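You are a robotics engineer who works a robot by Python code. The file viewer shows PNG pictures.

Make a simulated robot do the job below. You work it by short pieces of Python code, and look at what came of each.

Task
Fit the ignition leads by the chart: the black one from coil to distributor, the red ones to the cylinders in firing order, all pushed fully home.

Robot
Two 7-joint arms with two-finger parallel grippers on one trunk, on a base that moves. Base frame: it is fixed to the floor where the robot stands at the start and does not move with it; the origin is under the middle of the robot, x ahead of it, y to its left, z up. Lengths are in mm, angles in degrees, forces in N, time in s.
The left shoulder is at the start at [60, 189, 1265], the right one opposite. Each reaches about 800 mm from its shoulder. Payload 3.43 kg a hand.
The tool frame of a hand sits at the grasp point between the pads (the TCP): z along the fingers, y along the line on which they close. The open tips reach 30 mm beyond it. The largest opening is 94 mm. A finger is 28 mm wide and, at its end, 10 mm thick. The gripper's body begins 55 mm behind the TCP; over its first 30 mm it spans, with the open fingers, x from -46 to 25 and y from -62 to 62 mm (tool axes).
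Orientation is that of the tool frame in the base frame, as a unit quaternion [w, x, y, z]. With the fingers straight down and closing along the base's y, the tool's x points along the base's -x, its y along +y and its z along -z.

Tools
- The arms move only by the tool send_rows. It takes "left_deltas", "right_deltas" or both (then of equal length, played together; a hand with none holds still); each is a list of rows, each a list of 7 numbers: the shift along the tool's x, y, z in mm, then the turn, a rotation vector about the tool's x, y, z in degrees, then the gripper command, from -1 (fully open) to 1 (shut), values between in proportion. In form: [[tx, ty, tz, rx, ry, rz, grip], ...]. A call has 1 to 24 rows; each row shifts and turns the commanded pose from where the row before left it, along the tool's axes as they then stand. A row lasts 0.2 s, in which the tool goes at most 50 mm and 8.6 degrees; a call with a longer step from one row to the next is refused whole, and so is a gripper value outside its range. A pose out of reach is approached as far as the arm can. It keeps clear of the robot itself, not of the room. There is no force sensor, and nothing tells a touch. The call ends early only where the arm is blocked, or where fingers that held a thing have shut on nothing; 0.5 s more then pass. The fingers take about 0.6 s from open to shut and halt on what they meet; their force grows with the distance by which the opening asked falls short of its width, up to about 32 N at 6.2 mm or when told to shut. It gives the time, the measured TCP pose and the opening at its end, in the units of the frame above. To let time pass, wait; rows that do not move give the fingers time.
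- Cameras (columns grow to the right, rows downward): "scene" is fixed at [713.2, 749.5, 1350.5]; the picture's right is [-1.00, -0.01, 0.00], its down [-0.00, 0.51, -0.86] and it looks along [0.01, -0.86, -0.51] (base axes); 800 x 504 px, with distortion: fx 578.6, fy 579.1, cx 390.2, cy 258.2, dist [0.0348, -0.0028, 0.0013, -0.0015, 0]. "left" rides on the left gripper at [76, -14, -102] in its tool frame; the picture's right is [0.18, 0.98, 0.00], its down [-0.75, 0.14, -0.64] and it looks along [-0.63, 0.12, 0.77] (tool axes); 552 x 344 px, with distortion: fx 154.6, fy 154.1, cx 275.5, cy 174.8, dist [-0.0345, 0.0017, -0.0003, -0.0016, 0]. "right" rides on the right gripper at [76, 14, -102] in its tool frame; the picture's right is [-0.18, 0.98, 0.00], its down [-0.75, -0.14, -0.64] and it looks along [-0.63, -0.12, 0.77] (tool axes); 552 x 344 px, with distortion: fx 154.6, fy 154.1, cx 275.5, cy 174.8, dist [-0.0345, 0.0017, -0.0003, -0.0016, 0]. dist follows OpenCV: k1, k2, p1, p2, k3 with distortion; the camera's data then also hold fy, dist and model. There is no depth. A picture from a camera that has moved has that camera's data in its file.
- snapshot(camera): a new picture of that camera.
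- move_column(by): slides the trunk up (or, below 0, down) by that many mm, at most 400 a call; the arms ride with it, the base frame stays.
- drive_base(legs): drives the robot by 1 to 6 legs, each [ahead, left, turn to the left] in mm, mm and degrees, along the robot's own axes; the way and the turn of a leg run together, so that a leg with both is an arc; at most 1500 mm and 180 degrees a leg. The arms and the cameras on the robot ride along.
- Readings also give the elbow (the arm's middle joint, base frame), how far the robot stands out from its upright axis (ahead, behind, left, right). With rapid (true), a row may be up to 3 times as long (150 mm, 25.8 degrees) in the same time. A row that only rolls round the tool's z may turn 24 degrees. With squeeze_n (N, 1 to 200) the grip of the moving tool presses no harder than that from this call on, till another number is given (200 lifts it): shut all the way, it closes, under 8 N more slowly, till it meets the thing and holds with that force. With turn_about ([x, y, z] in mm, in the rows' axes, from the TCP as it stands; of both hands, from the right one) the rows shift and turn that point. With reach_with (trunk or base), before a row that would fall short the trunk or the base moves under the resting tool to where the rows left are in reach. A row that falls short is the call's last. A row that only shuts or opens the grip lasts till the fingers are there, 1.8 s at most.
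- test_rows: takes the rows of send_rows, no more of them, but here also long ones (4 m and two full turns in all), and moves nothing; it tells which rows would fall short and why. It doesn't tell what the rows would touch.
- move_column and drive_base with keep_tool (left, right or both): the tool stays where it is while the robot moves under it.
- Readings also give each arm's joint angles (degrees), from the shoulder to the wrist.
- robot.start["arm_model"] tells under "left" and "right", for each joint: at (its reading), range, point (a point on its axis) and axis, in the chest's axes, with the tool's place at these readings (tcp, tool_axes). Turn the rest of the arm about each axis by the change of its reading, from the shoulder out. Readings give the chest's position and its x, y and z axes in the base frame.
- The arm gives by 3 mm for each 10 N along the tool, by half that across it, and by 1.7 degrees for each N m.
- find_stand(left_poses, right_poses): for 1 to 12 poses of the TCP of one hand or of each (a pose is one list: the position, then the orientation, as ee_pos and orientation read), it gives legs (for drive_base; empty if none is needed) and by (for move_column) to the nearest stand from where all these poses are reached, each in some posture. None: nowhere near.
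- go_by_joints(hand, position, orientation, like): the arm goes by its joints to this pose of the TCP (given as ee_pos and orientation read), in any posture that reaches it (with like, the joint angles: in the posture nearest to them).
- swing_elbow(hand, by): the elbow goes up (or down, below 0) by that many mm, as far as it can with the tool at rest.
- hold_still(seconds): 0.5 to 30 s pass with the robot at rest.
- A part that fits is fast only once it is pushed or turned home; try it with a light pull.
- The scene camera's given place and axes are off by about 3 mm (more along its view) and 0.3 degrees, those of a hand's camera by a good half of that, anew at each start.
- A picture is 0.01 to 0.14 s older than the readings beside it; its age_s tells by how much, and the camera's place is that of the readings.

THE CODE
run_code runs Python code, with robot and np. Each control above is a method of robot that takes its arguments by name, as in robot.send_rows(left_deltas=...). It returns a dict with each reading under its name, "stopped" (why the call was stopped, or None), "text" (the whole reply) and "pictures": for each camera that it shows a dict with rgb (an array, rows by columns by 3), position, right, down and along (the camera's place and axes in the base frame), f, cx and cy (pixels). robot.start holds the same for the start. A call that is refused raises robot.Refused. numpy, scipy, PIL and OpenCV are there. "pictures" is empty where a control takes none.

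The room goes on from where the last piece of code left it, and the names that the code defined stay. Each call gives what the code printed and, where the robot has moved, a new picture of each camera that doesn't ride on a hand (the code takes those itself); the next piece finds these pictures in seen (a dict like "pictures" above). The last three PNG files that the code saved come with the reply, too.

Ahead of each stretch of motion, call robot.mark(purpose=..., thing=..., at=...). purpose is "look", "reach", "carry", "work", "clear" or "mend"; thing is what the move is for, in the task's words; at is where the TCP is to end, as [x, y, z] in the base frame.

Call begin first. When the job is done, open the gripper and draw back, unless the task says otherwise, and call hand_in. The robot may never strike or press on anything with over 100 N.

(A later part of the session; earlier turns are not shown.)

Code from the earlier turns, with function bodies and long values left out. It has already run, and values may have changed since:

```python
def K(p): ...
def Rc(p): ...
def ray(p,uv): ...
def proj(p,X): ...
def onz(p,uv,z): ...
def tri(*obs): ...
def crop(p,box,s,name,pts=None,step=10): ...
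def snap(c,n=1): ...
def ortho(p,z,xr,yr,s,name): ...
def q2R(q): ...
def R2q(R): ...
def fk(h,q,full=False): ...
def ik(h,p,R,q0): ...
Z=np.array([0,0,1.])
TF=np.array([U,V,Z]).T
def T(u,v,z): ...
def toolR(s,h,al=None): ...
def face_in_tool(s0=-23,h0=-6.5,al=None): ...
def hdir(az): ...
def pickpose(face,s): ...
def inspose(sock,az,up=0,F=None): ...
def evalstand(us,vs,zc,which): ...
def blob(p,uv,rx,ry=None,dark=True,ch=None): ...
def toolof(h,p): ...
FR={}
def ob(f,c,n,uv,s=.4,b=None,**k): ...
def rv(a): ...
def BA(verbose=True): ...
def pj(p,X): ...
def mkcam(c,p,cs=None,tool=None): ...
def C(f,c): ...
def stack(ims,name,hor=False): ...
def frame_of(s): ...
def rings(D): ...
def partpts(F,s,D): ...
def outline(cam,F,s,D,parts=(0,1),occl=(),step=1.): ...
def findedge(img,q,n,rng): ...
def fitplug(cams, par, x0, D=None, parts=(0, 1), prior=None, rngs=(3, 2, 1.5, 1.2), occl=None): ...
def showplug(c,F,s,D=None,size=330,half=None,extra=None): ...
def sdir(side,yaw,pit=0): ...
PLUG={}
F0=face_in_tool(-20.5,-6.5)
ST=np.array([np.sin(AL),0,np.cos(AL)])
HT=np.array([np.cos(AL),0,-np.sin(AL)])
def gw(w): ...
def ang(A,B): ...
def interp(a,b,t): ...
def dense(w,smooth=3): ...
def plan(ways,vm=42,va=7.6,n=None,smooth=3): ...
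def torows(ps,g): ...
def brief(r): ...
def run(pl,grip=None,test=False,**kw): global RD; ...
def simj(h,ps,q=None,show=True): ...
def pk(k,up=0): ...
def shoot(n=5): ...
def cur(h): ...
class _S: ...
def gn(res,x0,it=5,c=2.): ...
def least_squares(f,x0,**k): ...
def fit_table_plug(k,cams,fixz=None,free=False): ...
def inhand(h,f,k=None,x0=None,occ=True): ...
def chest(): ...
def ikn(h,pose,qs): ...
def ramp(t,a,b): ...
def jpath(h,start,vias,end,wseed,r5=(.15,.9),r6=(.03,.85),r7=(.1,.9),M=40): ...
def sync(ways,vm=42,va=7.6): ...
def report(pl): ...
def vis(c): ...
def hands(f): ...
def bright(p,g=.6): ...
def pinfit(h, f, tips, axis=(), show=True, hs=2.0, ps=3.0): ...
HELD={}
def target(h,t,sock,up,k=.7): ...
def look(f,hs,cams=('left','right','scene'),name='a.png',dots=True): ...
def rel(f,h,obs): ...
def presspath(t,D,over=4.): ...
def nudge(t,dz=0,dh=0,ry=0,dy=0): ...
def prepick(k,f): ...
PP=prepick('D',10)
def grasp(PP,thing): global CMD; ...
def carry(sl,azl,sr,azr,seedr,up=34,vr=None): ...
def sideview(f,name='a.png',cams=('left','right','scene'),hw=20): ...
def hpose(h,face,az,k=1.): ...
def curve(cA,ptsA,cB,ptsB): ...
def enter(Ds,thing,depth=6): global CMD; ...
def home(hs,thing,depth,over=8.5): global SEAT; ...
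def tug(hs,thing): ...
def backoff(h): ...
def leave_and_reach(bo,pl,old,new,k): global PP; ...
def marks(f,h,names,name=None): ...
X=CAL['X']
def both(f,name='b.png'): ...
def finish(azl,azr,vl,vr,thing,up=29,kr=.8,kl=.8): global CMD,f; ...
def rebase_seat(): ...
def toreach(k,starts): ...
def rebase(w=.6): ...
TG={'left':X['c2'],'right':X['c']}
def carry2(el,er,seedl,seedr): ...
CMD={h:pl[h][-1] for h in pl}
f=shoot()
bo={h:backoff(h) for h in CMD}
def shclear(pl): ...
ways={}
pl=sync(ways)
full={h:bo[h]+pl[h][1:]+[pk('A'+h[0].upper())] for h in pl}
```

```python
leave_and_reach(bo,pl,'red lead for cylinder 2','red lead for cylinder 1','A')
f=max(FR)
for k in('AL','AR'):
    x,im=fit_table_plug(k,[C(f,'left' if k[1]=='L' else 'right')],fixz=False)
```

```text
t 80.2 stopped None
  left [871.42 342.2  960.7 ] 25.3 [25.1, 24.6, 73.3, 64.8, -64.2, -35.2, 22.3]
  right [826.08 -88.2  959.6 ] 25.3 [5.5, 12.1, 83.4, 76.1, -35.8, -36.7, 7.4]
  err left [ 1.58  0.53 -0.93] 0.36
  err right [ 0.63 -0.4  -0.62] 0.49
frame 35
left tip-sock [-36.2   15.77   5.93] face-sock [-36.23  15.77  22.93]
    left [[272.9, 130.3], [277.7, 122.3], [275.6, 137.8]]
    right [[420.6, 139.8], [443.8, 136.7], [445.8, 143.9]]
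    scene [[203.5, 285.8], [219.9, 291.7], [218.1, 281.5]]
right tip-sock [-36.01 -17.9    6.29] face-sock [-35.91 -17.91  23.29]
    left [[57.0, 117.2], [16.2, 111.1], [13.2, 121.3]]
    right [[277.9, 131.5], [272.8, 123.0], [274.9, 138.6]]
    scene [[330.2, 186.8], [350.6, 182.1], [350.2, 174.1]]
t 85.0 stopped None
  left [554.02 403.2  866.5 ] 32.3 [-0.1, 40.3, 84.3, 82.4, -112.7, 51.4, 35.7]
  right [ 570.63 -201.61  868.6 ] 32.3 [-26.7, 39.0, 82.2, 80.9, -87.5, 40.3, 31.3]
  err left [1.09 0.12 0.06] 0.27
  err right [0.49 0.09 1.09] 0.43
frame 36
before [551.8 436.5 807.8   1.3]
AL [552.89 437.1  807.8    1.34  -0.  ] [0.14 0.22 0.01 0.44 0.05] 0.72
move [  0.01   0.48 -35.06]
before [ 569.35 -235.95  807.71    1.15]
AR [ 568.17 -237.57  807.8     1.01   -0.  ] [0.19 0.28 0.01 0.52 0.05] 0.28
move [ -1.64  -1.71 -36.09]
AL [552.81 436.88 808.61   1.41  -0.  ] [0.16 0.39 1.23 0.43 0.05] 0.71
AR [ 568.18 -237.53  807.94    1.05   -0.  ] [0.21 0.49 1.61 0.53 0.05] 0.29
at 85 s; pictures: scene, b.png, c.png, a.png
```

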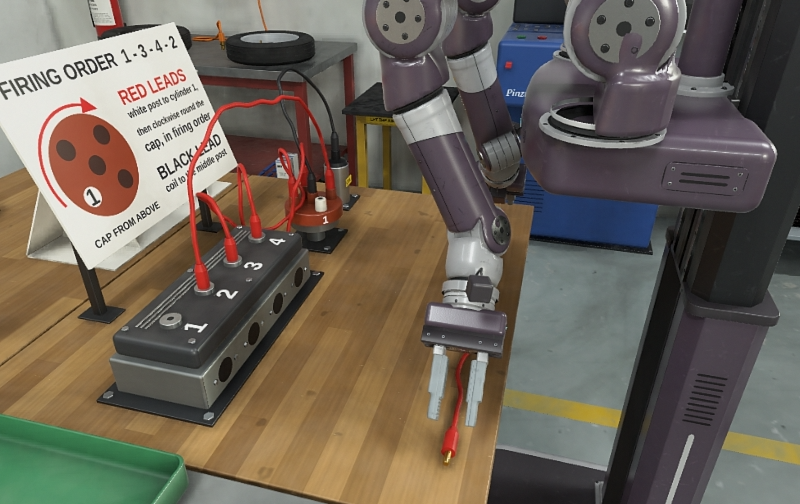

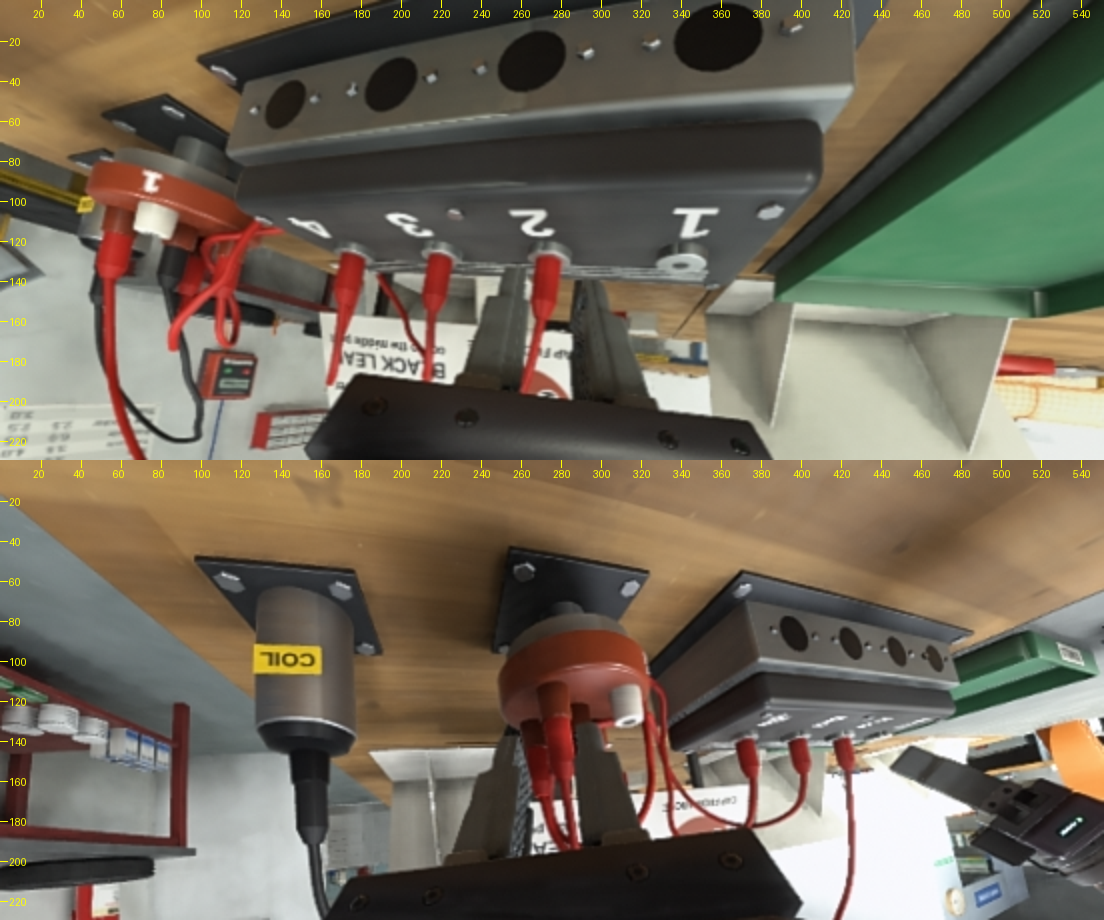

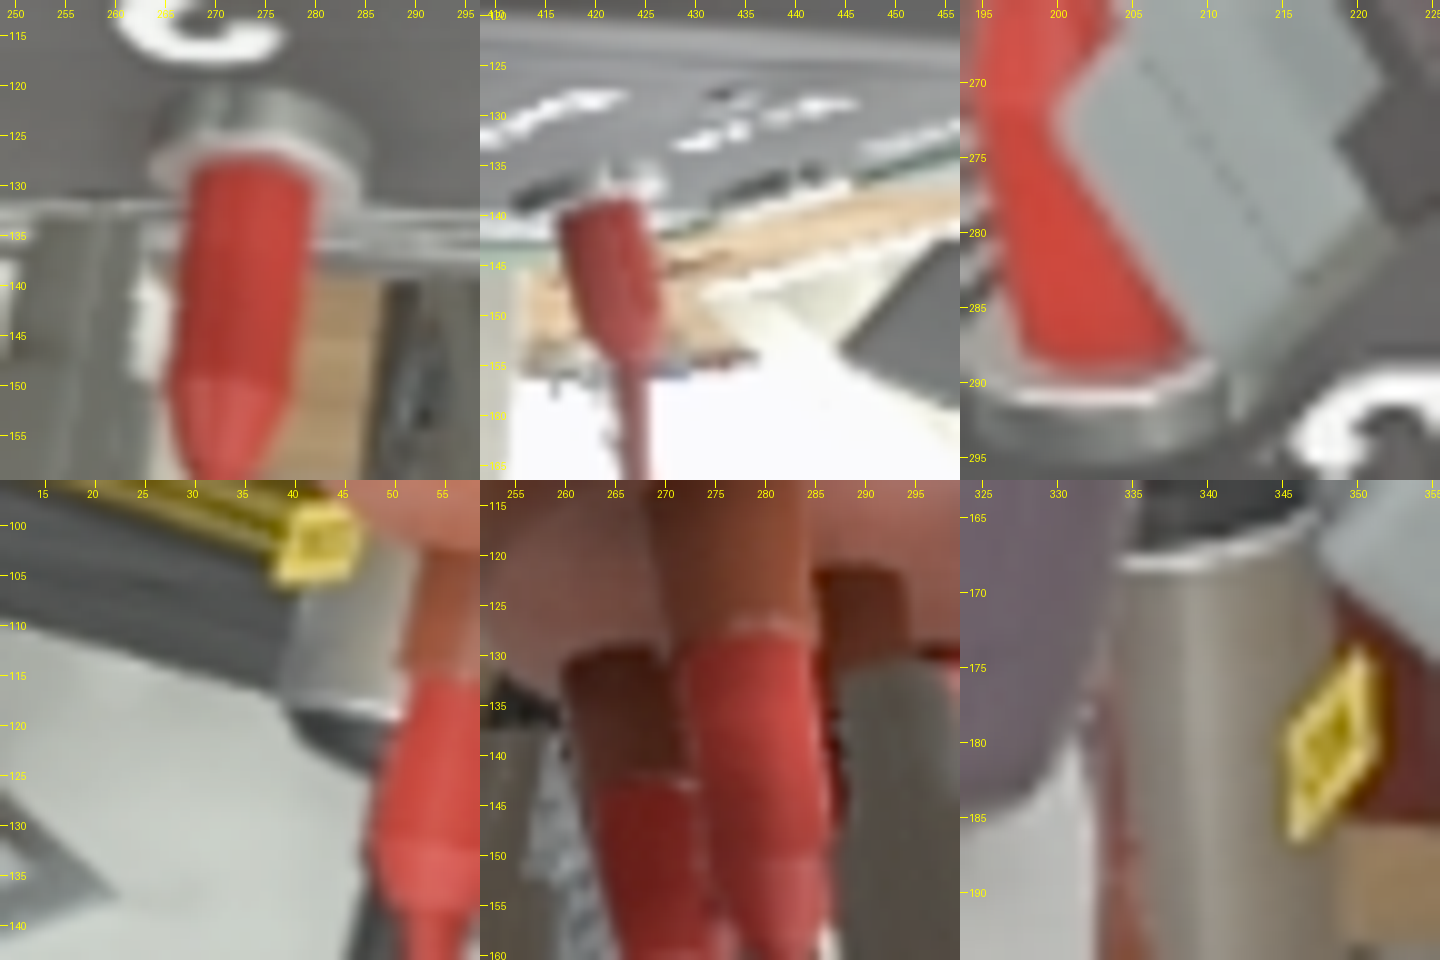

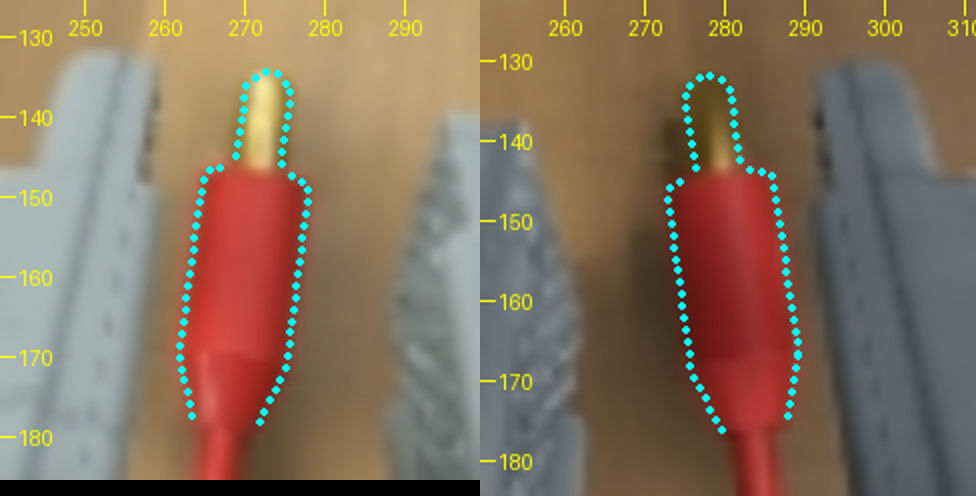

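```python
PP['right'][0]=(PP['right'][0][0]-Z*.4,PP['right'][0][1])
grasp(PP,'red lead for cylinder 1');rebase()
TG={'left':X['c1'],'right':X['w']}
ends={'left':(inspose(T(880,415,985),20),[-50,-32,20]),'right':(inspose(T(838,0,982),8),[30,-40,-5])};ways={}
for h,sg in(('left',1),('right',-1)):
    a=(CMD[h][0]+CMD[h][1]@F0)@TF;e=ends[h][0];b=(e[0]+e[1]@F0)@TF
    ways[h]=jpath(h,CMD[h],[(.08,T(a[0]+4,a[1]-4*sg,836)),(.3,T(a[0]+(b[0]-a[0])*.28,a[1]+(b[1]-a[1])*.35,895)),(.75,T(a[0]+(b[0]-a[0])*.78,a[1]+(b[1]-a[1])*.9,b[2]-5))],e,ends[h][1],r5=(.12,1) if h=='left' else (.25,1),r6=(.03,1) if h=='left' else (.03,.85),r7=(.1,1))
pl=sync(ways);report(pl);shclear(pl);run(pl,test=True)
```

```text
t 86.7 stopped None
  left [553.07 405.53 830.9 ] 15.2 [0.9, 49.4, 83.6, 73.5, -113.0, 51.1, 35.3]
  right [ 567.93 -205.36  831.3 ] 15.3 [-26.4, 48.4, 82.4, 71.7, -88.5, 40.5, 32.3]
  err left [-0.59  1.37 -1.  ] 0.54
  err right [-0.29 -0.01  1.21] 0.1
frame 37
left [   1.   50.   84.   73. -113.   51.   35.] [ 37.  24.  55.  79. -81. -36.  32.] 0.03
right [-26.  48.  82.  72. -89.  41.  32.] [-31.  12.  64.  94.  48. -37. -11.] 0.02
l face[552. 438. 807.] pin[-0.  1. -0.] cam[540. 384. 957.] | r face[ 568. -238.  809.] pin[ 0. -1.  0.] cam[ 553. -184.  958.] | back 600 wr 316
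l face[554. 435. 823.] pin[-0.  1. -0.] cam[543. 383. 974.] | r face[ 569. -236.  824.] pin[-0. -1. -0.] cam[ 556. -185.  974.] | back 596 wr 317
l face[559. 433. 841.] pin[-0.1  1.  -0.1] cam[548. 386. 994.] | r face[ 574. -231.  841.] pin[-0.1 -1.  -0.1] cam[ 562. -188.  994.] | back 590 wr 330
l face[579. 432. 860.] pin[-0.2  1.  -0.1] cam[ 563.  393. 1014.] | r face[ 591. -213.  860.] pin[-0.2 -1.  -0.2] cam[ 577. -185. 1016.] | back 571 wr 342
l face[606. 431. 875.] pin[-0.2  1.  -0.2] cam[ 580.  398. 1030.] | r face[ 612. -188.  875.] pin[-0.2 -0.9 -0.3] cam[ 593. -178. 1033.] | back 548 wr 351
l face[630. 430. 887.] pin[-0.3  0.9 -0.3] cam[ 596.  404. 1042.] | r face[ 632. -167.  887.] pin[-0.2 -0.9 -0.4] cam[ 607. -172. 1045.] | back 528 wr 364
l face[647. 430. 897.] pin[-0.3  0.9 -0.3] cam[ 605.  408. 1050.] | r face[ 646. -152.  897.] pin[-0.2 -0.8 -0.5] cam[ 613. -168. 1052.] | back 516 wr 379
l face[661. 429. 905.] pin[-0.4  0.8 -0.4] cam[ 612.  413. 1057.] | r face[ 657. -140.  905.] pin[-0.3 -0.8 -0.6] cam[ 617. -164. 1057.] | back 507 wr 396
l face[674. 428. 913.] pin[-0.4  0.8 -0.4] cam[ 619.  416. 1063.] | r face[ 668. -128.  913.] pin[-0.3 -0.7 -0.6] cam[ 619. -160. 1062.] | back 499 wr 413
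l face[687. 427. 922.] pin[-0.4  0.8 -0.5] cam[ 625.  420. 1069.] | r face[ 679. -117.  921.] pin[-0.4 -0.6 -0.7] cam[ 620. -154. 1065.] | back 491 wr 430
l face[700. 426. 930.] pin[-0.4  0.7 -0.6] cam[ 631.  423. 1074.] | r face[ 689. -105.  929.] pin[-0.4 -0.5 -0.7] cam[ 621. -147. 1067.] | back 484 wr 445
l face[713. 425. 938.] pin[-0.4  0.7 -0.6] cam[ 636.  427. 1079.] | r face[700. -93. 937.] pin[-0.4 -0.4 -0.8] cam[ 621. -137. 1068.] | back 476 wr 459
l face[727. 423. 947.] pin[-0.4  0.6 -0.7] cam[ 642.  430. 1083.] | r face[712. -81. 945.] pin[-0.4 -0.3 -0.9] cam[ 622. -126. 1069.] | back 469 wr 472
l face[742. 422. 955.] pin[-0.4  0.5 -0.7] cam[ 649.  433. 1085.] | r face[724. -68. 953.] pin[-0.4 -0.2 -0.9] cam[ 623. -111. 1069.] | back 460 wr 482
l face[759. 421. 964.] pin[-0.4  0.5 -0.8] cam[ 657.  437. 1086.] | r face[738. -55. 962.] pin[-0.3 -0.2 -0.9] cam[ 625.  -94. 1067.] | back 452 wr 489
l face[777. 419. 972.] pin[-0.3  0.4 -0.9] cam[ 666.  440. 1085.] | r face[753. -41. 969.] pin[-0.3 -0.1 -1. ] cam[ 629.  -73. 1064.] | back 443 wr 491
l face[798. 418. 978.] pin[-0.3  0.3 -0.9] cam[ 677.  444. 1080.] | r face[770. -29. 975.] pin[-0.2 -0.  -1. ] cam[ 635.  -50. 1058.] | back 435 wr 489
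l face[819. 417. 981.] pin[-0.2  0.2 -1. ] cam[ 690.  447. 1070.] | r face[788. -19. 978.] pin[-0.1 -0.  -1. ] cam[ 645.  -27. 1049.] | back 428 wr 483
l face[842. 416. 983.] pin[-0.1  0.1 -1. ] cam[ 705.  450. 1059.] | r face[807. -10. 980.] pin[-0. -0. -1.] cam[ 659.   -2. 1041.] | back 422 wr 471
l face[867. 415. 985.] pin[-0.  0. -1.] cam[ 723.  453. 1046.] | r face[827.  -2. 982.] pin[-0. -0. -1.] cam[ 679.   24. 1037.] | back 418 wr 457
l face[880. 415. 985.] pin[ 0.  0. -1.] cam[ 734.  454. 1039.] | r face[838.   0. 982.] pin[-0. -0. -1.] cam[ 691.   34. 1035.] | back 417 wr 452
left [65, 49, 33, 32, 49, 70, 85, 96, 107, 116, 124, 132, 139, 147, 155, 164, 174, 186, 198, 212, 220]
right [73, 60, 48, 47, 57, 72, 83, 85, 83, 81, 78, 74, 70, 67, 67, 72, 80, 86, 100, 124, 138]
20 every row is in reach
at 87 s; pictures: scene, a.png
```

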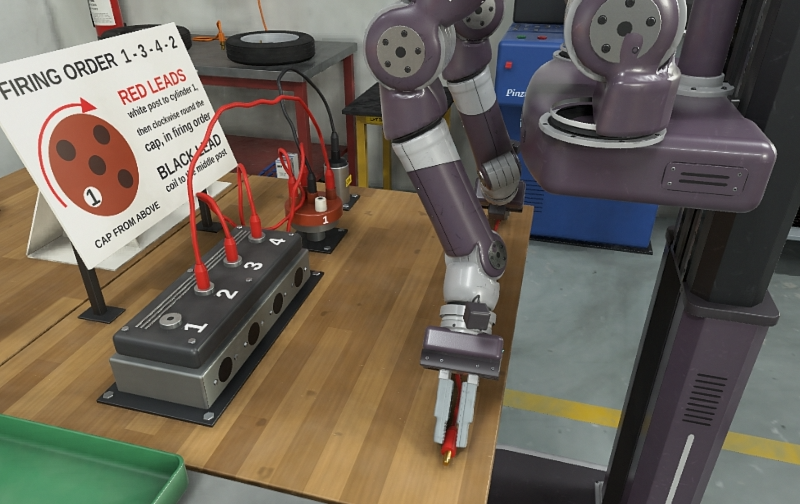

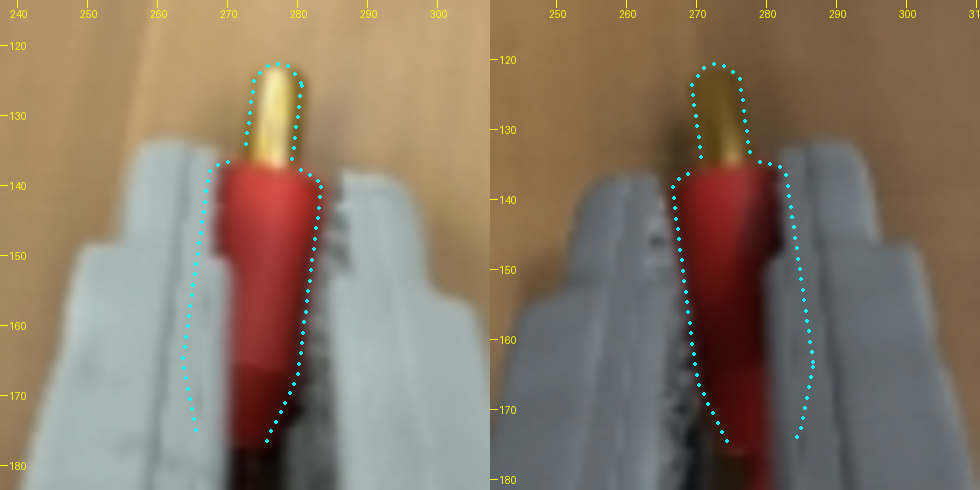

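```python
robot.mark(purpose='carry',thing='red lead for cylinder 1',at=inspose(X['w'],8,26)[0].tolist())
run(pl);CMD={h:pl[h][-1] for h in pl}
f=shoot();both(f);sideview(f)
```

```text
t 92.1 stopped None
  left [ 858.67  420.84 1014.8 ] 15.1 [36.2, 20.3, 62.7, 72.9, -84.3, -35.1, 35.9]
  right [ 814.5     5.08 1015.4 ] 15.4 [-31.7, 6.3, 73.1, 87.1, 51.1, -34.7, -14.9]
  err left [ 1.09 -3.49 -2.24] 0.45
  err right [-1.07  2.31 -1.21] 0.22
frame 38
left left [[277.4, 124.0], [275.4, 139.5], [270.6, 175.8], [255.1, 157.8], [258.2, 132.6]]
left right [[905.7, -4.1], [932.1, 16.5], [1007.3, 67.2], [835.3, 68.1], [1252.3, -66.0]]
left scene [[190.0, 288.4], [187.4, 276.7], [181.4, 249.3], [167.9, 266.6], [182.1, 286.0]]
right left [[5.4, 108.6], [1.5, 119.1], [-7.1, 143.1], [12.1, 134.6], [-6.5, 115.9]]
right right [[272.6, 122.1], [274.7, 137.7], [279.7, 174.4], [295.3, 156.2], [291.9, 130.6]]
right scene [[340.7, 171.2], [340.2, 162.3], [339.2, 141.9], [331.5, 153.9], [342.4, 166.2]]
at 92 s; pictures: scene, b.png, a.png
```

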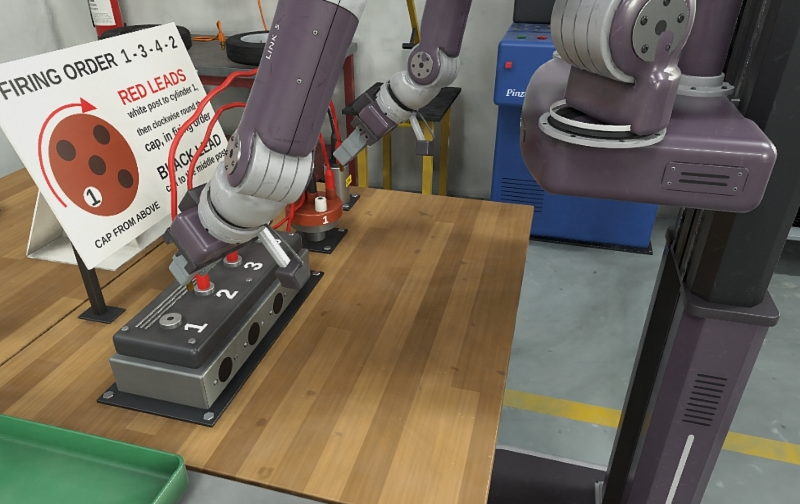

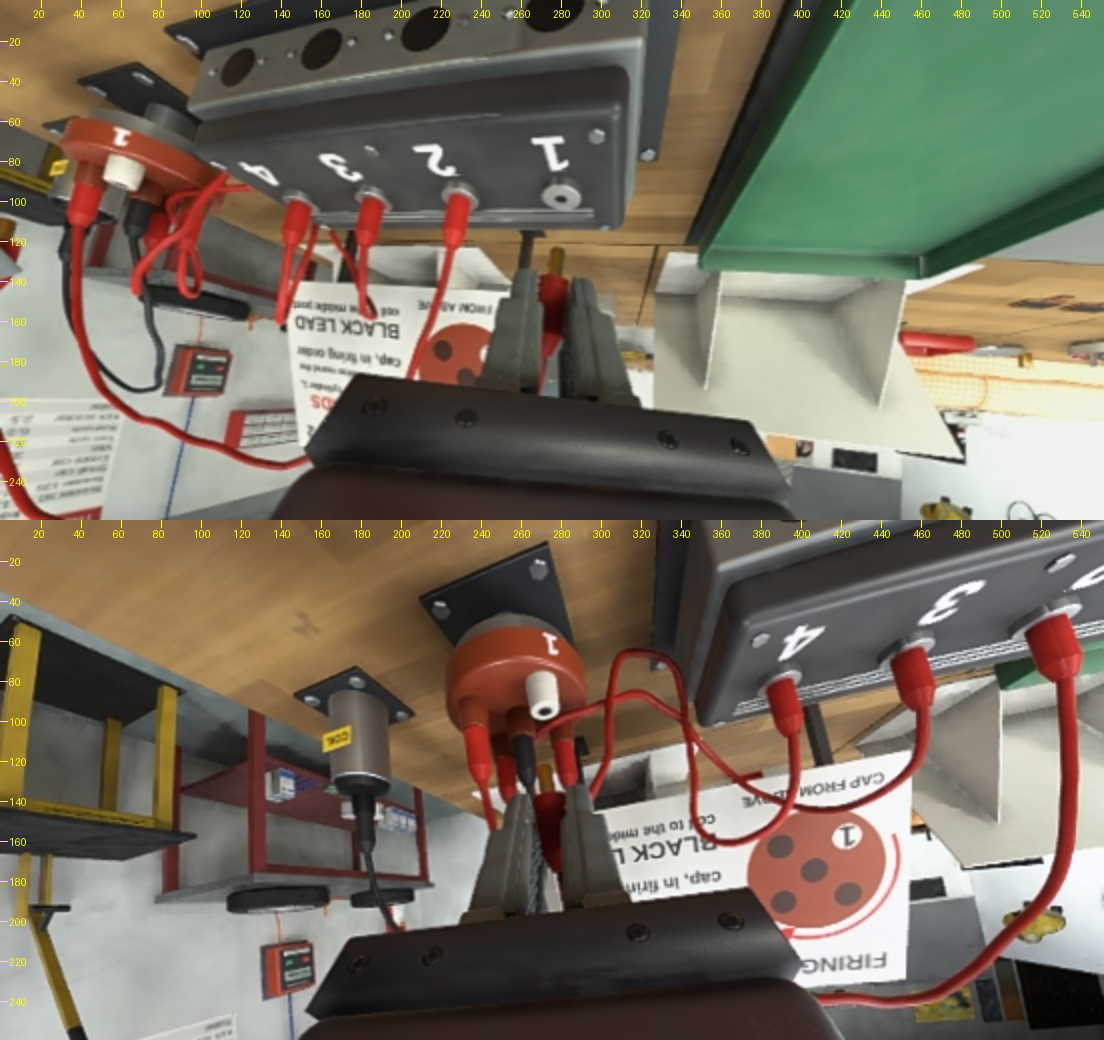

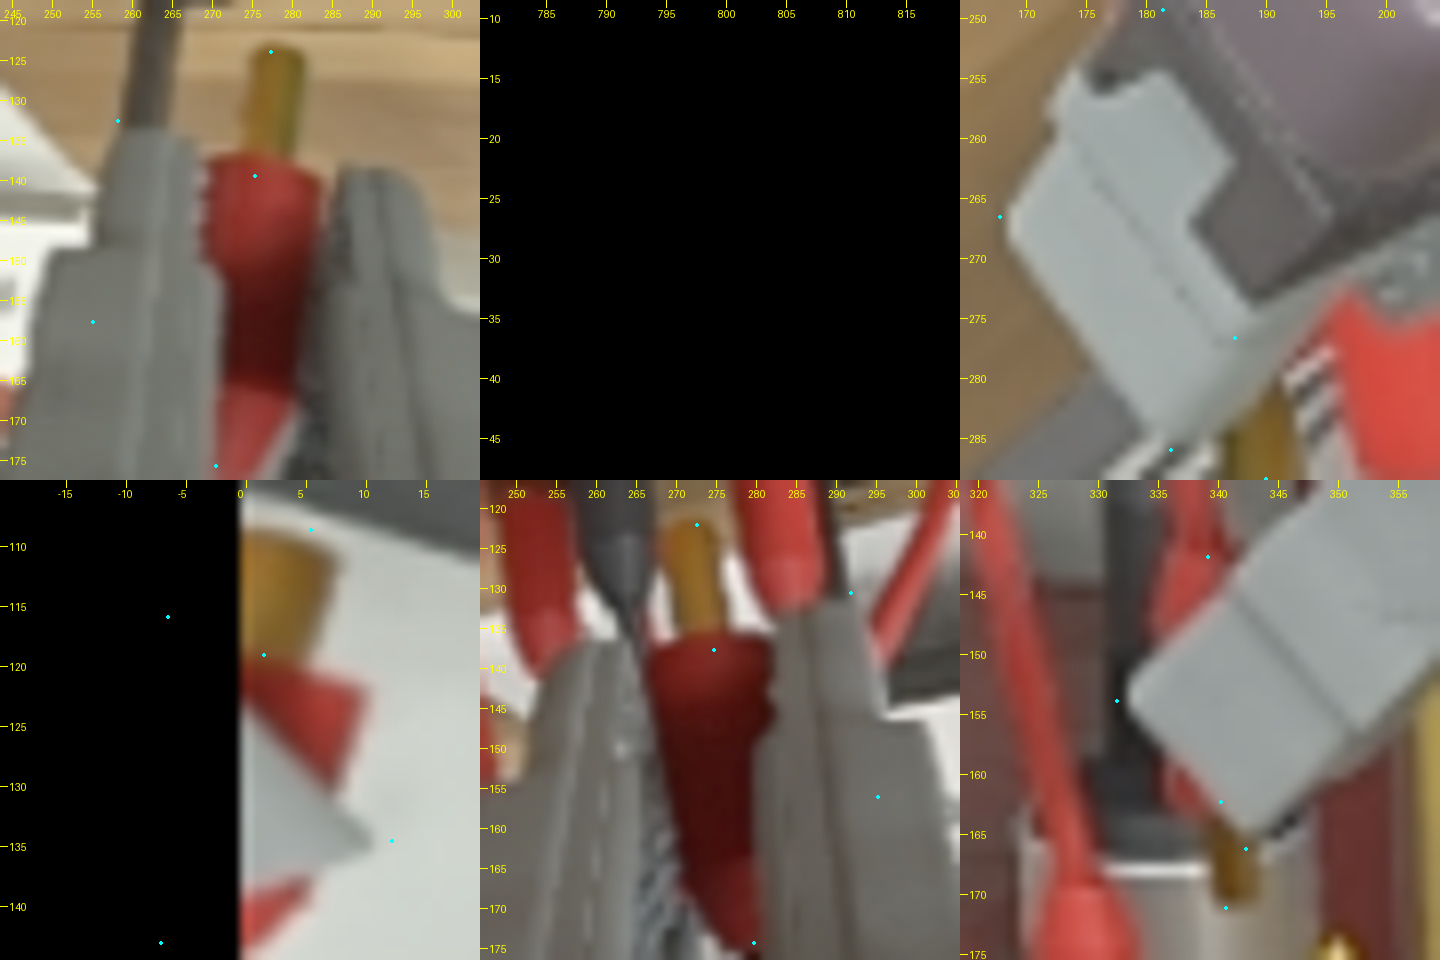

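```python
s_=(ST+.03*HT)/np.linalg.norm(ST+.03*HT)
HELD['left']=(F0+.3*ST,ST);HELD['right']=(F0+.6*HT,s_)
rebase()
finish(22,8,Z*5,Z*5,'red lead for cylinder 1',up=26)
```

```text
t 93.6 stopped None
  left [909.31 407.61 960.3 ] 15.1 [31.0, 37.7, 57.8, 59.5, -81.9, -34.4, 36.9]
  right [860.65  -1.3  963.2 ] 15.3 [-26.5, 22.1, 72.8, 71.5, 45.0, -35.0, -13.5]
  err left [-0.37 -0.37 -1.75] 0.34
  err right [-0.54 -1.09  1.96] 0.16
frame 39
left tip-sock [ 0.07 -0.51  7.34] face-sock [-0.   -0.46 24.34]
    left [[278.8, 116.8], [277.4, 123.8], [275.4, 139.2]]
    right [[835.1, -1.8], [839.0, 8.2], [857.4, 27.9]]
    scene [[170.0, 318.0], [169.0, 313.0], [166.5, 302.4]]
right tip-sock [-0.7  -1.2  10.94] face-sock [-0.58 -1.17 27.94]
    left [[20.5, 107.5], [17.1, 114.1], [13.9, 124.4]]
    right [[272.3, 111.2], [272.4, 121.6], [274.6, 137.5]]
    scene [[319.7, 197.9], [319.9, 192.1], [319.2, 183.8]]
at 94 s; pictures: scene, a.png, b.png, c.png
```

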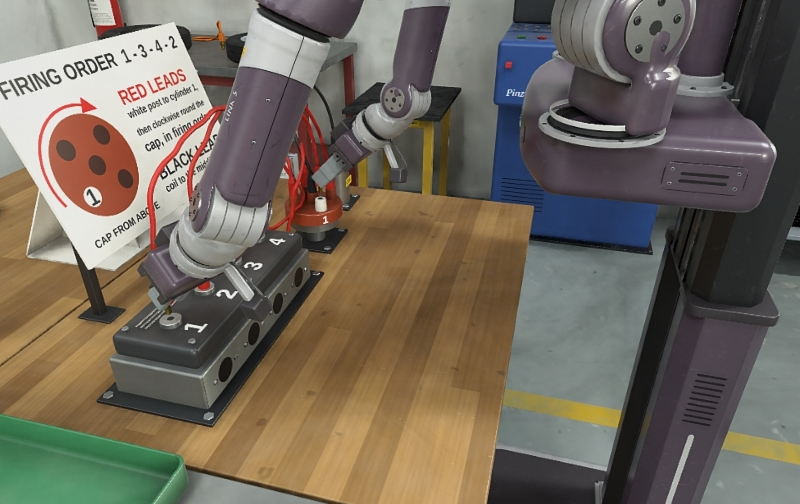

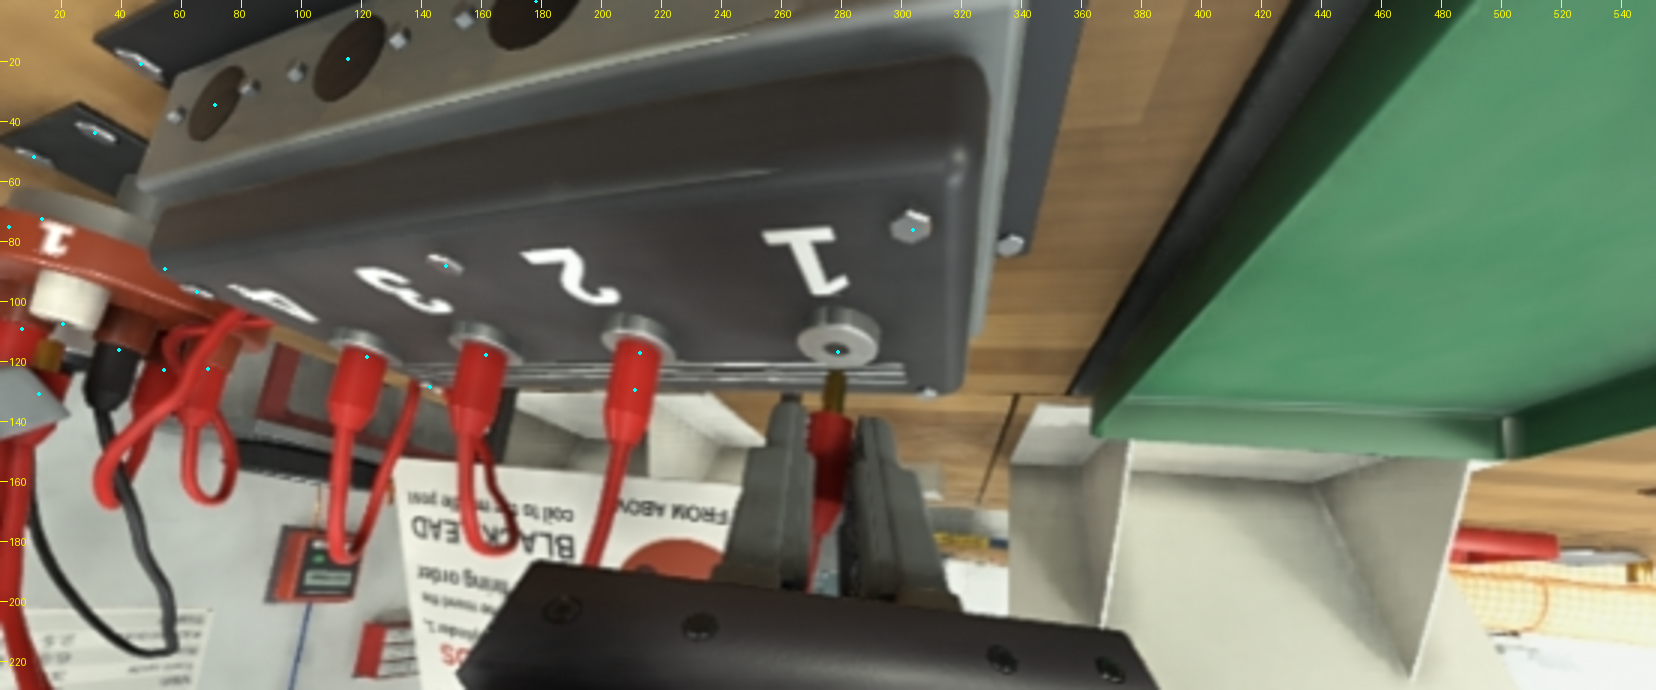

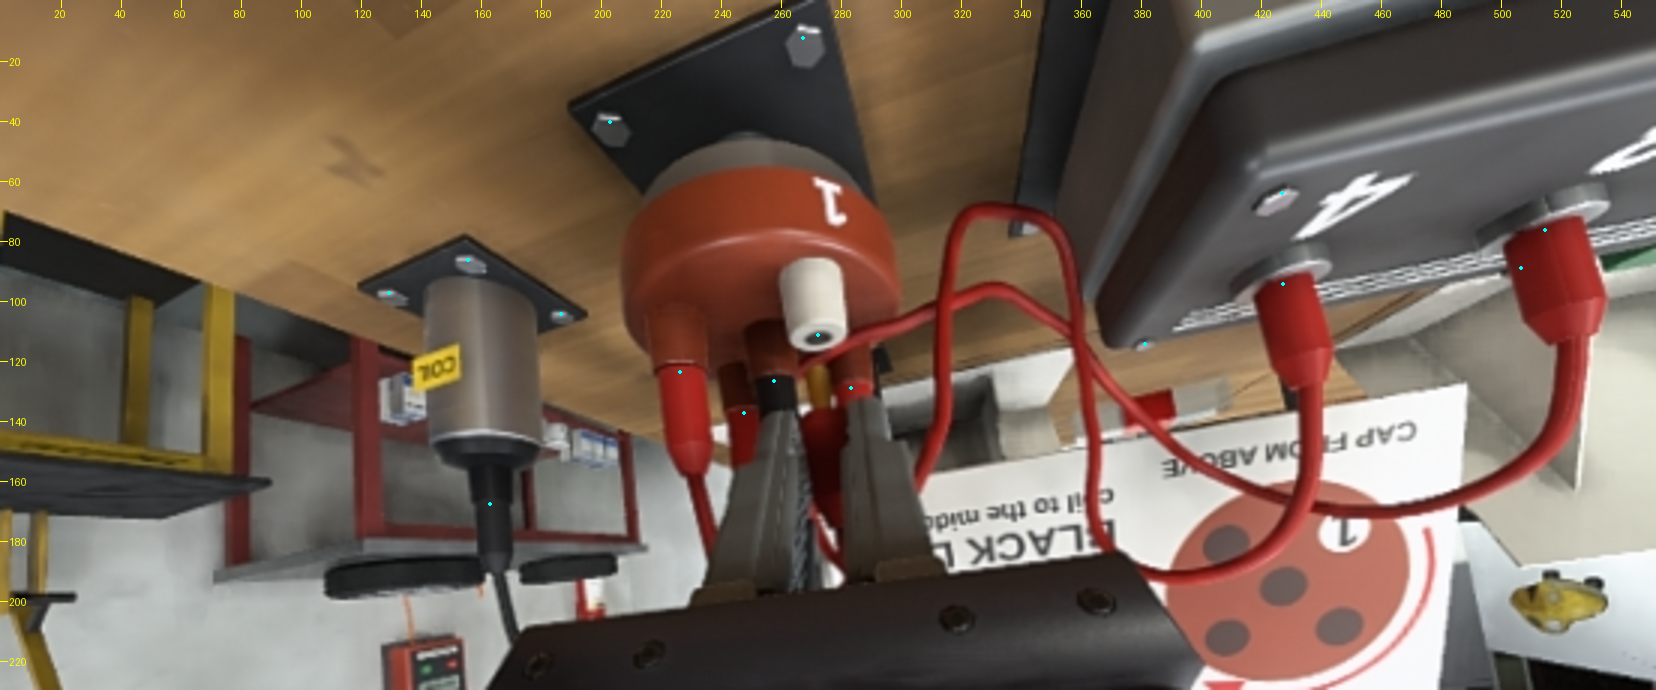

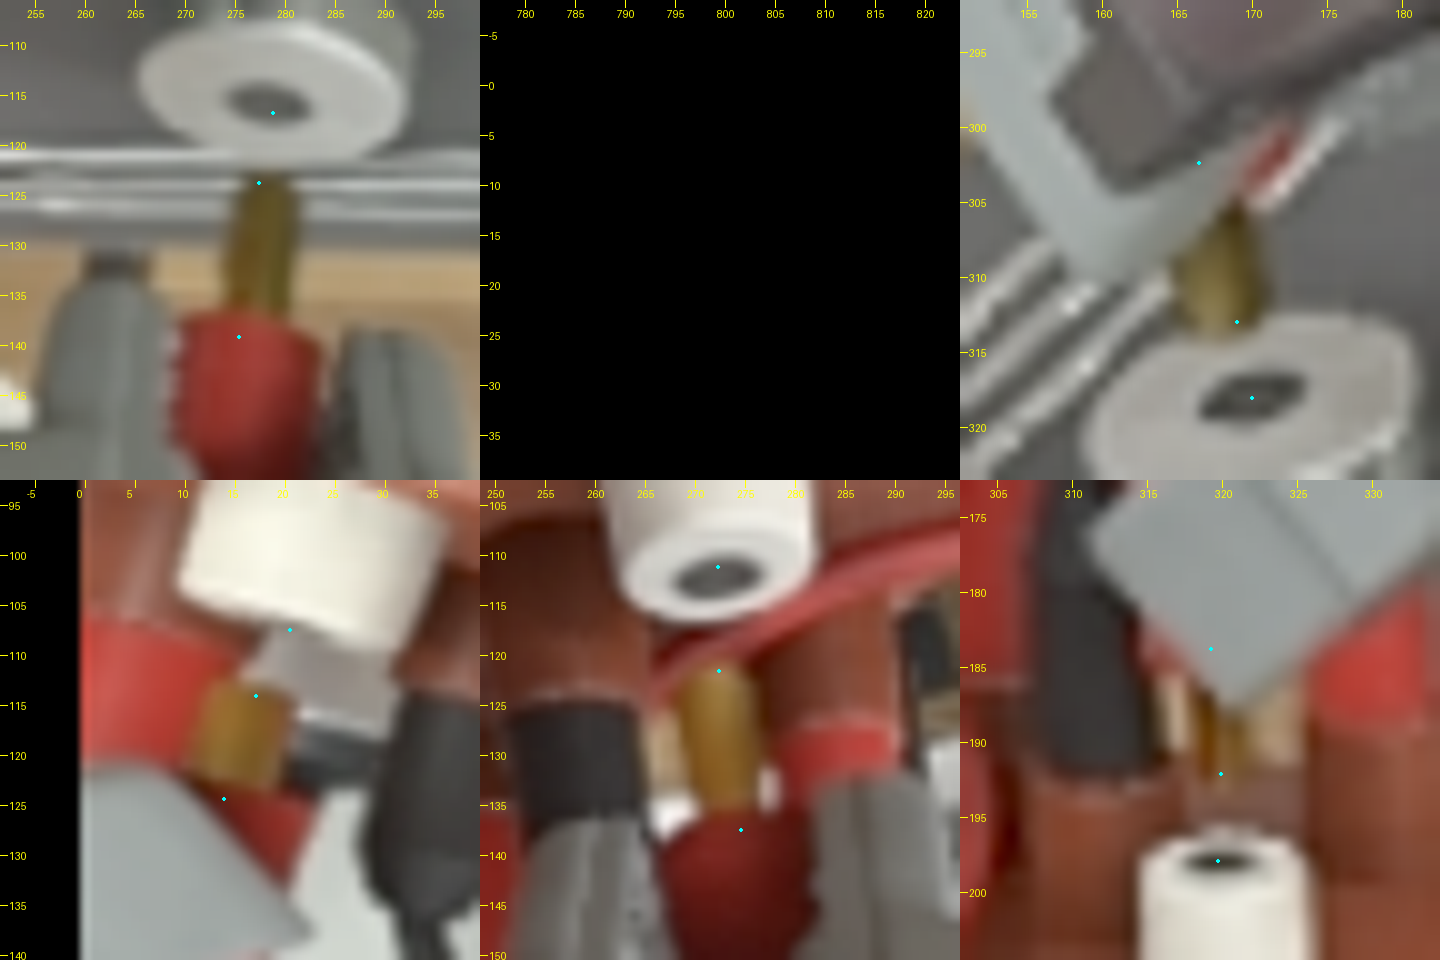

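```python
DL=rel(39,'left',{'left':((278.4,115.9),(278.2,123.3)),'scene':((170,318),(168.2,312.8))})
DR=rel(39,'right',{'left':((20.1,107.2),(17.2,113.4)),'right':((272.3,112.3),(271.9,121.2)),'scene':((319.9,198),(320.1,192.5))})
enter({'left':DL,'right':DR},'red lead for cylinder 1',depth=8)
f=shoot();look(f,TG)
```

```text
left tip-hole [0.35 0.63 8.19] [-0.12  0.19  0.03  0.3 ]
right tip-hole [-0.46 -1.6   9.84] [-0.03 -0.38  0.03  0.41 -0.01  0.33]
t 95.1 stopped None
  left [908.84 406.65 947.2 ] 15.1 [30.9, 40.6, 58.0, 57.2, -80.6, -34.6, 35.3]
  right [859.55   0.06 945.4 ] 15.3 [-26.9, 26.1, 72.8, 68.5, 44.6, -35.6, -12.5]
  err left [ 2.47 -0.75  0.04] 0.57
  err right [-0.89  1.18  2.17] 0.25
left moved [  2.29  -0.94 -14.36] asked [ -0.35  -0.63 -16.19]
right moved [  0.1    3.87 -17.63] asked [  0.46   1.6  -17.84]
frame 40
left tip-sock [ 2.49 -1.69 -6.91] face-sock [ 2.37 -1.58 10.08]
    left [[277.6, 128.9], [277.4, 123.8], [275.4, 139.2]]
    right [[843.9, 21.2], [805.1, 22.6], [822.0, 41.7]]
    scene [[170.0, 318.0], [170.0, 321.1], [167.6, 310.7]]
right tip-sock [-0.63  2.58 -6.7 ] face-sock [-0.5   2.62 10.3 ]
    left [[16.8, 115.0], [18.1, 110.8], [14.8, 121.1]]
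    right [[271.0, 128.5], [272.4, 121.6], [274.6, 137.5]]
    scene [[319.7, 197.9], [319.8, 201.6], [319.1, 193.4]]
at 95 s; pictures: scene, a.png
```

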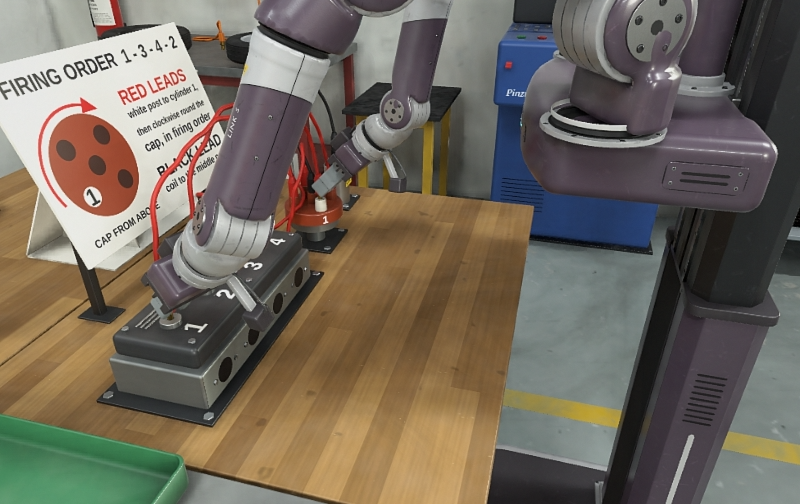

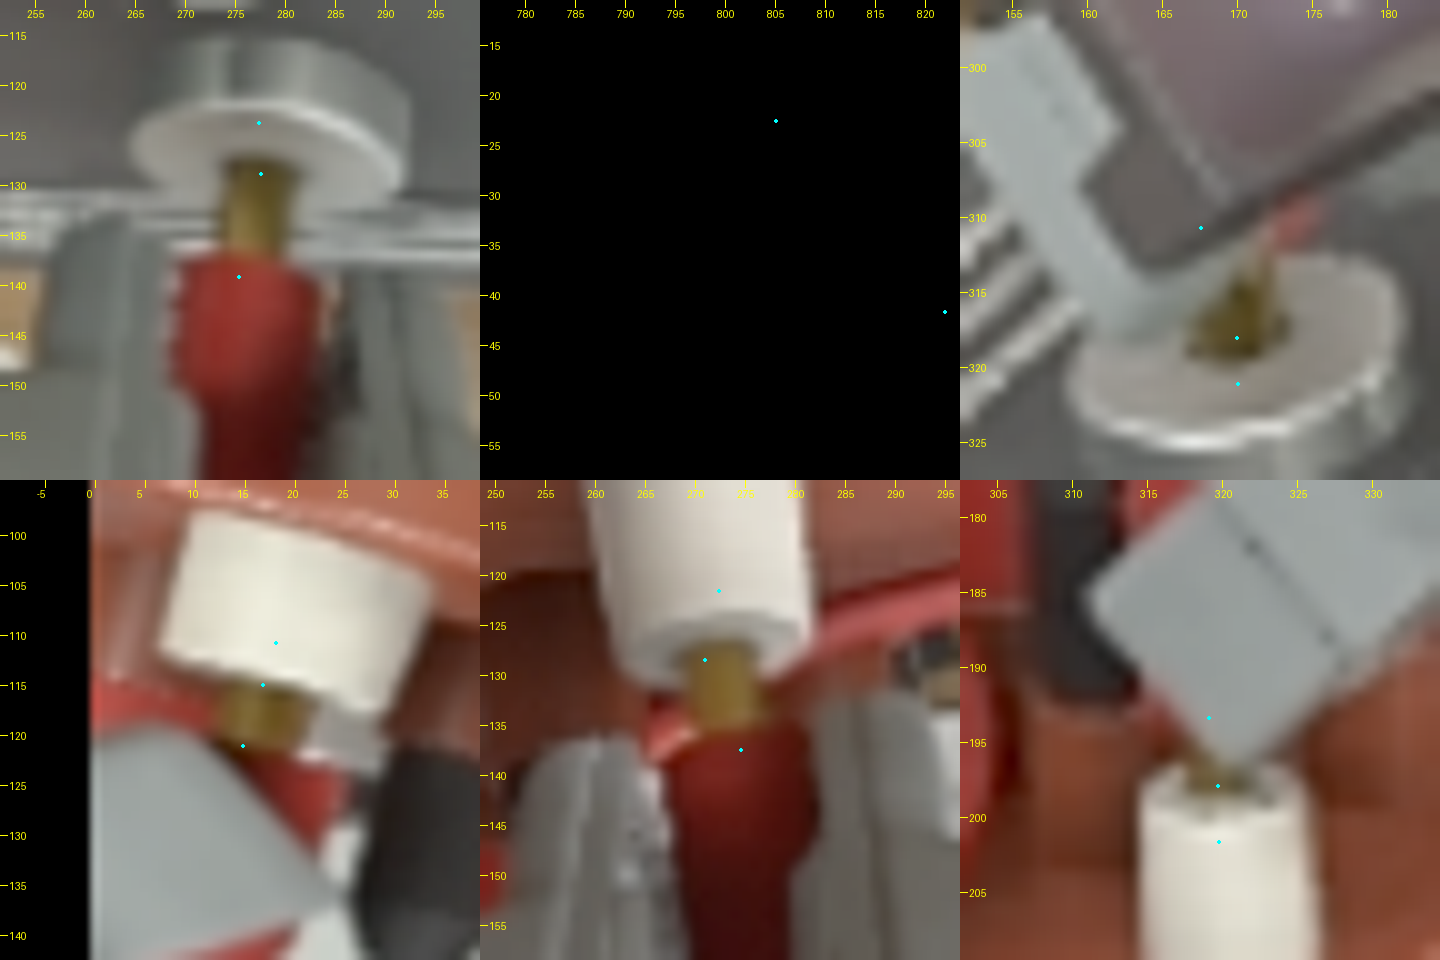

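```python
home(TG,'red lead for cylinder 1',7.7)
f=shoot();look(f,TG,dots=False)
```

```text
t 96.4 stopped None
  left [910.34 406.13 934.5 ] 15.1 [30.5, 42.8, 58.5, 53.9, -81.6, -33.8, 36.7]
  right [860.61  -0.79 935.5 ] 15.2 [-26.6, 29.3, 71.4, 67.4, 43.5, -35.9, -11.4]
  err left [-0.47 -0.15  6.08] 1.27
  err right [-3.6   0.07  8.9 ] 1.23
frame 41
left tip-sock [  1.63  -1.61 -18.78] face-sock [ 1.63 -1.63 -1.78]
    left [[276.3, 140.4], [277.4, 123.8], [275.4, 139.2]]
    right [[863.4, 29.7], [818.2, 14.7], [834.4, 34.4]]
    scene [[170.0, 318.0], [172.3, 328.5], [169.9, 318.2]]
right tip-sock [ -0.74   1.33 -17.62] face-sock [-0.61  1.28 -0.62]
    left [[13.2, 123.8], [16.4, 112.9], [13.0, 123.3]]
    right [[273.7, 138.6], [272.4, 121.6], [274.6, 137.5]]
    scene [[319.7, 197.9], [320.5, 206.7], [319.8, 198.5]]
at 96 s; pictures: scene, a.png
```

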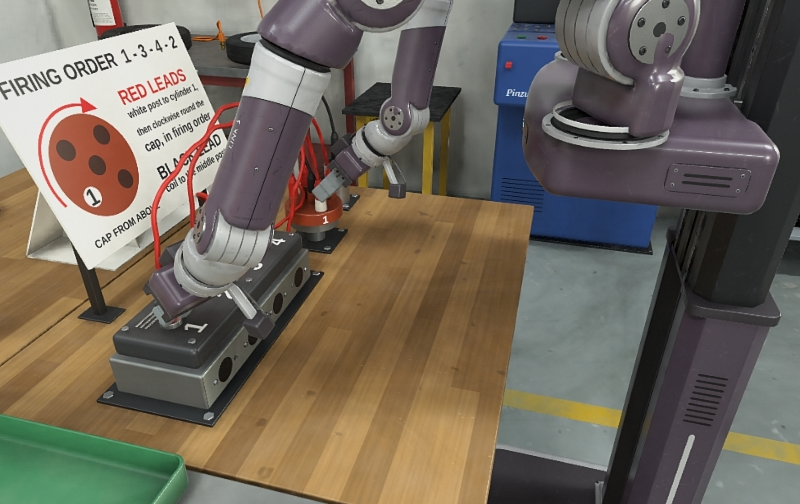

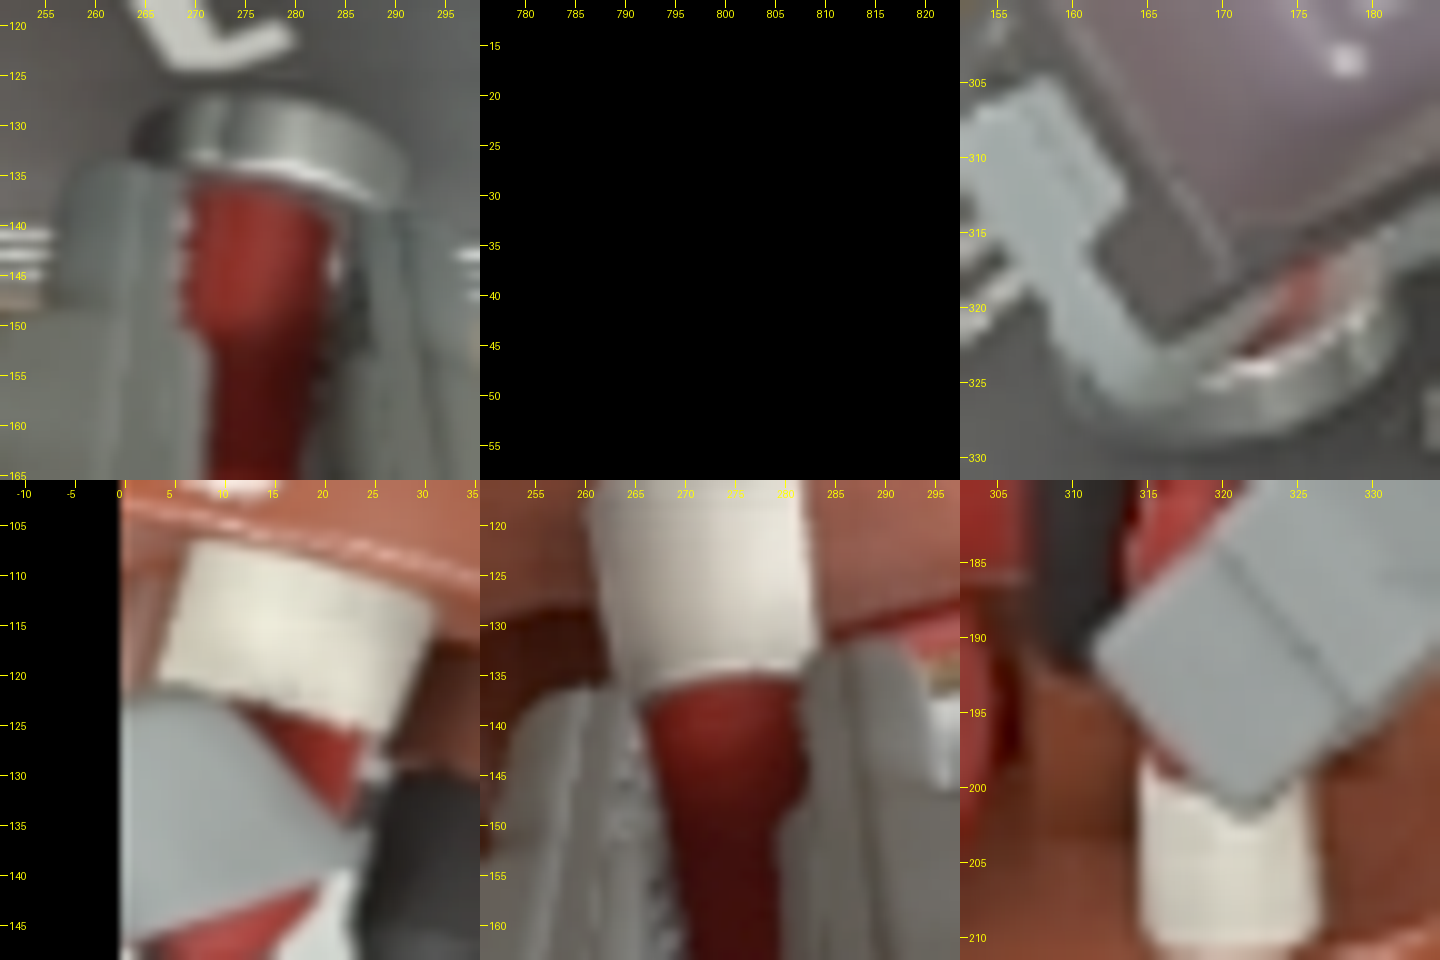

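```python
tug(TG,'red lead for cylinder 1')
f=shoot();look(f,TG,dots=False)
full={h:backoff(h)+[nudge(SEAT[h],38,75),nudge(SEAT[h],50,112),nudge(SEAT[h],60,148),nudge(SEAT[h],64,165)] for h in CMD}
g=[gw(25)]*4+[gw(50),-1,-1,-1]
shclear(full);run(full,{'left':g,'right':g},test=True)
```

```text
t 97.2 stopped None
  left [910.41 406.25 934.6 ] 15.1 [30.8, 41.3, 59.5, 54.9, -81.1, -34.2, 35.9]
  right [860.86  -0.93 935.7 ] 15.2 [-26.6, 27.8, 72.0, 68.6, 42.9, -36.0, -11.0]
  err left [ 1.97 -0.99 -3.74] 0.24
  err right [ 1.25 -0.15 -1.27] 0.58
frame 42
left tip-sock [  1.56  -1.63 -18.75] face-sock [ 1.59 -1.6  -1.75]
    left [[276.3, 140.4], [277.4, 123.8], [275.4, 139.2]]
    right [[863.9, 31.8], [817.7, 17.0], [835.4, 36.3]]
    scene [[170.0, 318.0], [172.4, 328.5], [169.9, 318.2]]
right tip-sock [  1.12   1.52 -18.16] face-sock [ 1.4   1.5  -1.16]
    left [[13.5, 122.9], [18.9, 112.3], [15.7, 122.6]]
    right [[273.0, 138.6], [272.4, 121.6], [274.6, 137.5]]
    scene [[319.7, 197.9], [319.5, 206.8], [318.8, 198.7]]
left [256, 256, 256, 249, 234, 216, 201, 189, 185]
right [174, 174, 174, 164, 141, 115, 90, 70, 61]
8 right hand would fall short: row 7, 8 (row 7: the arm would meet the robot's body; short by 5.0 mm and 0.0 degrees; the last pose is in reach with the trunk moved by -100.0 mm; with reach_with the robot looks for a place from which the rows are in reach)
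at 97 s; pictures: scene, a.png
```

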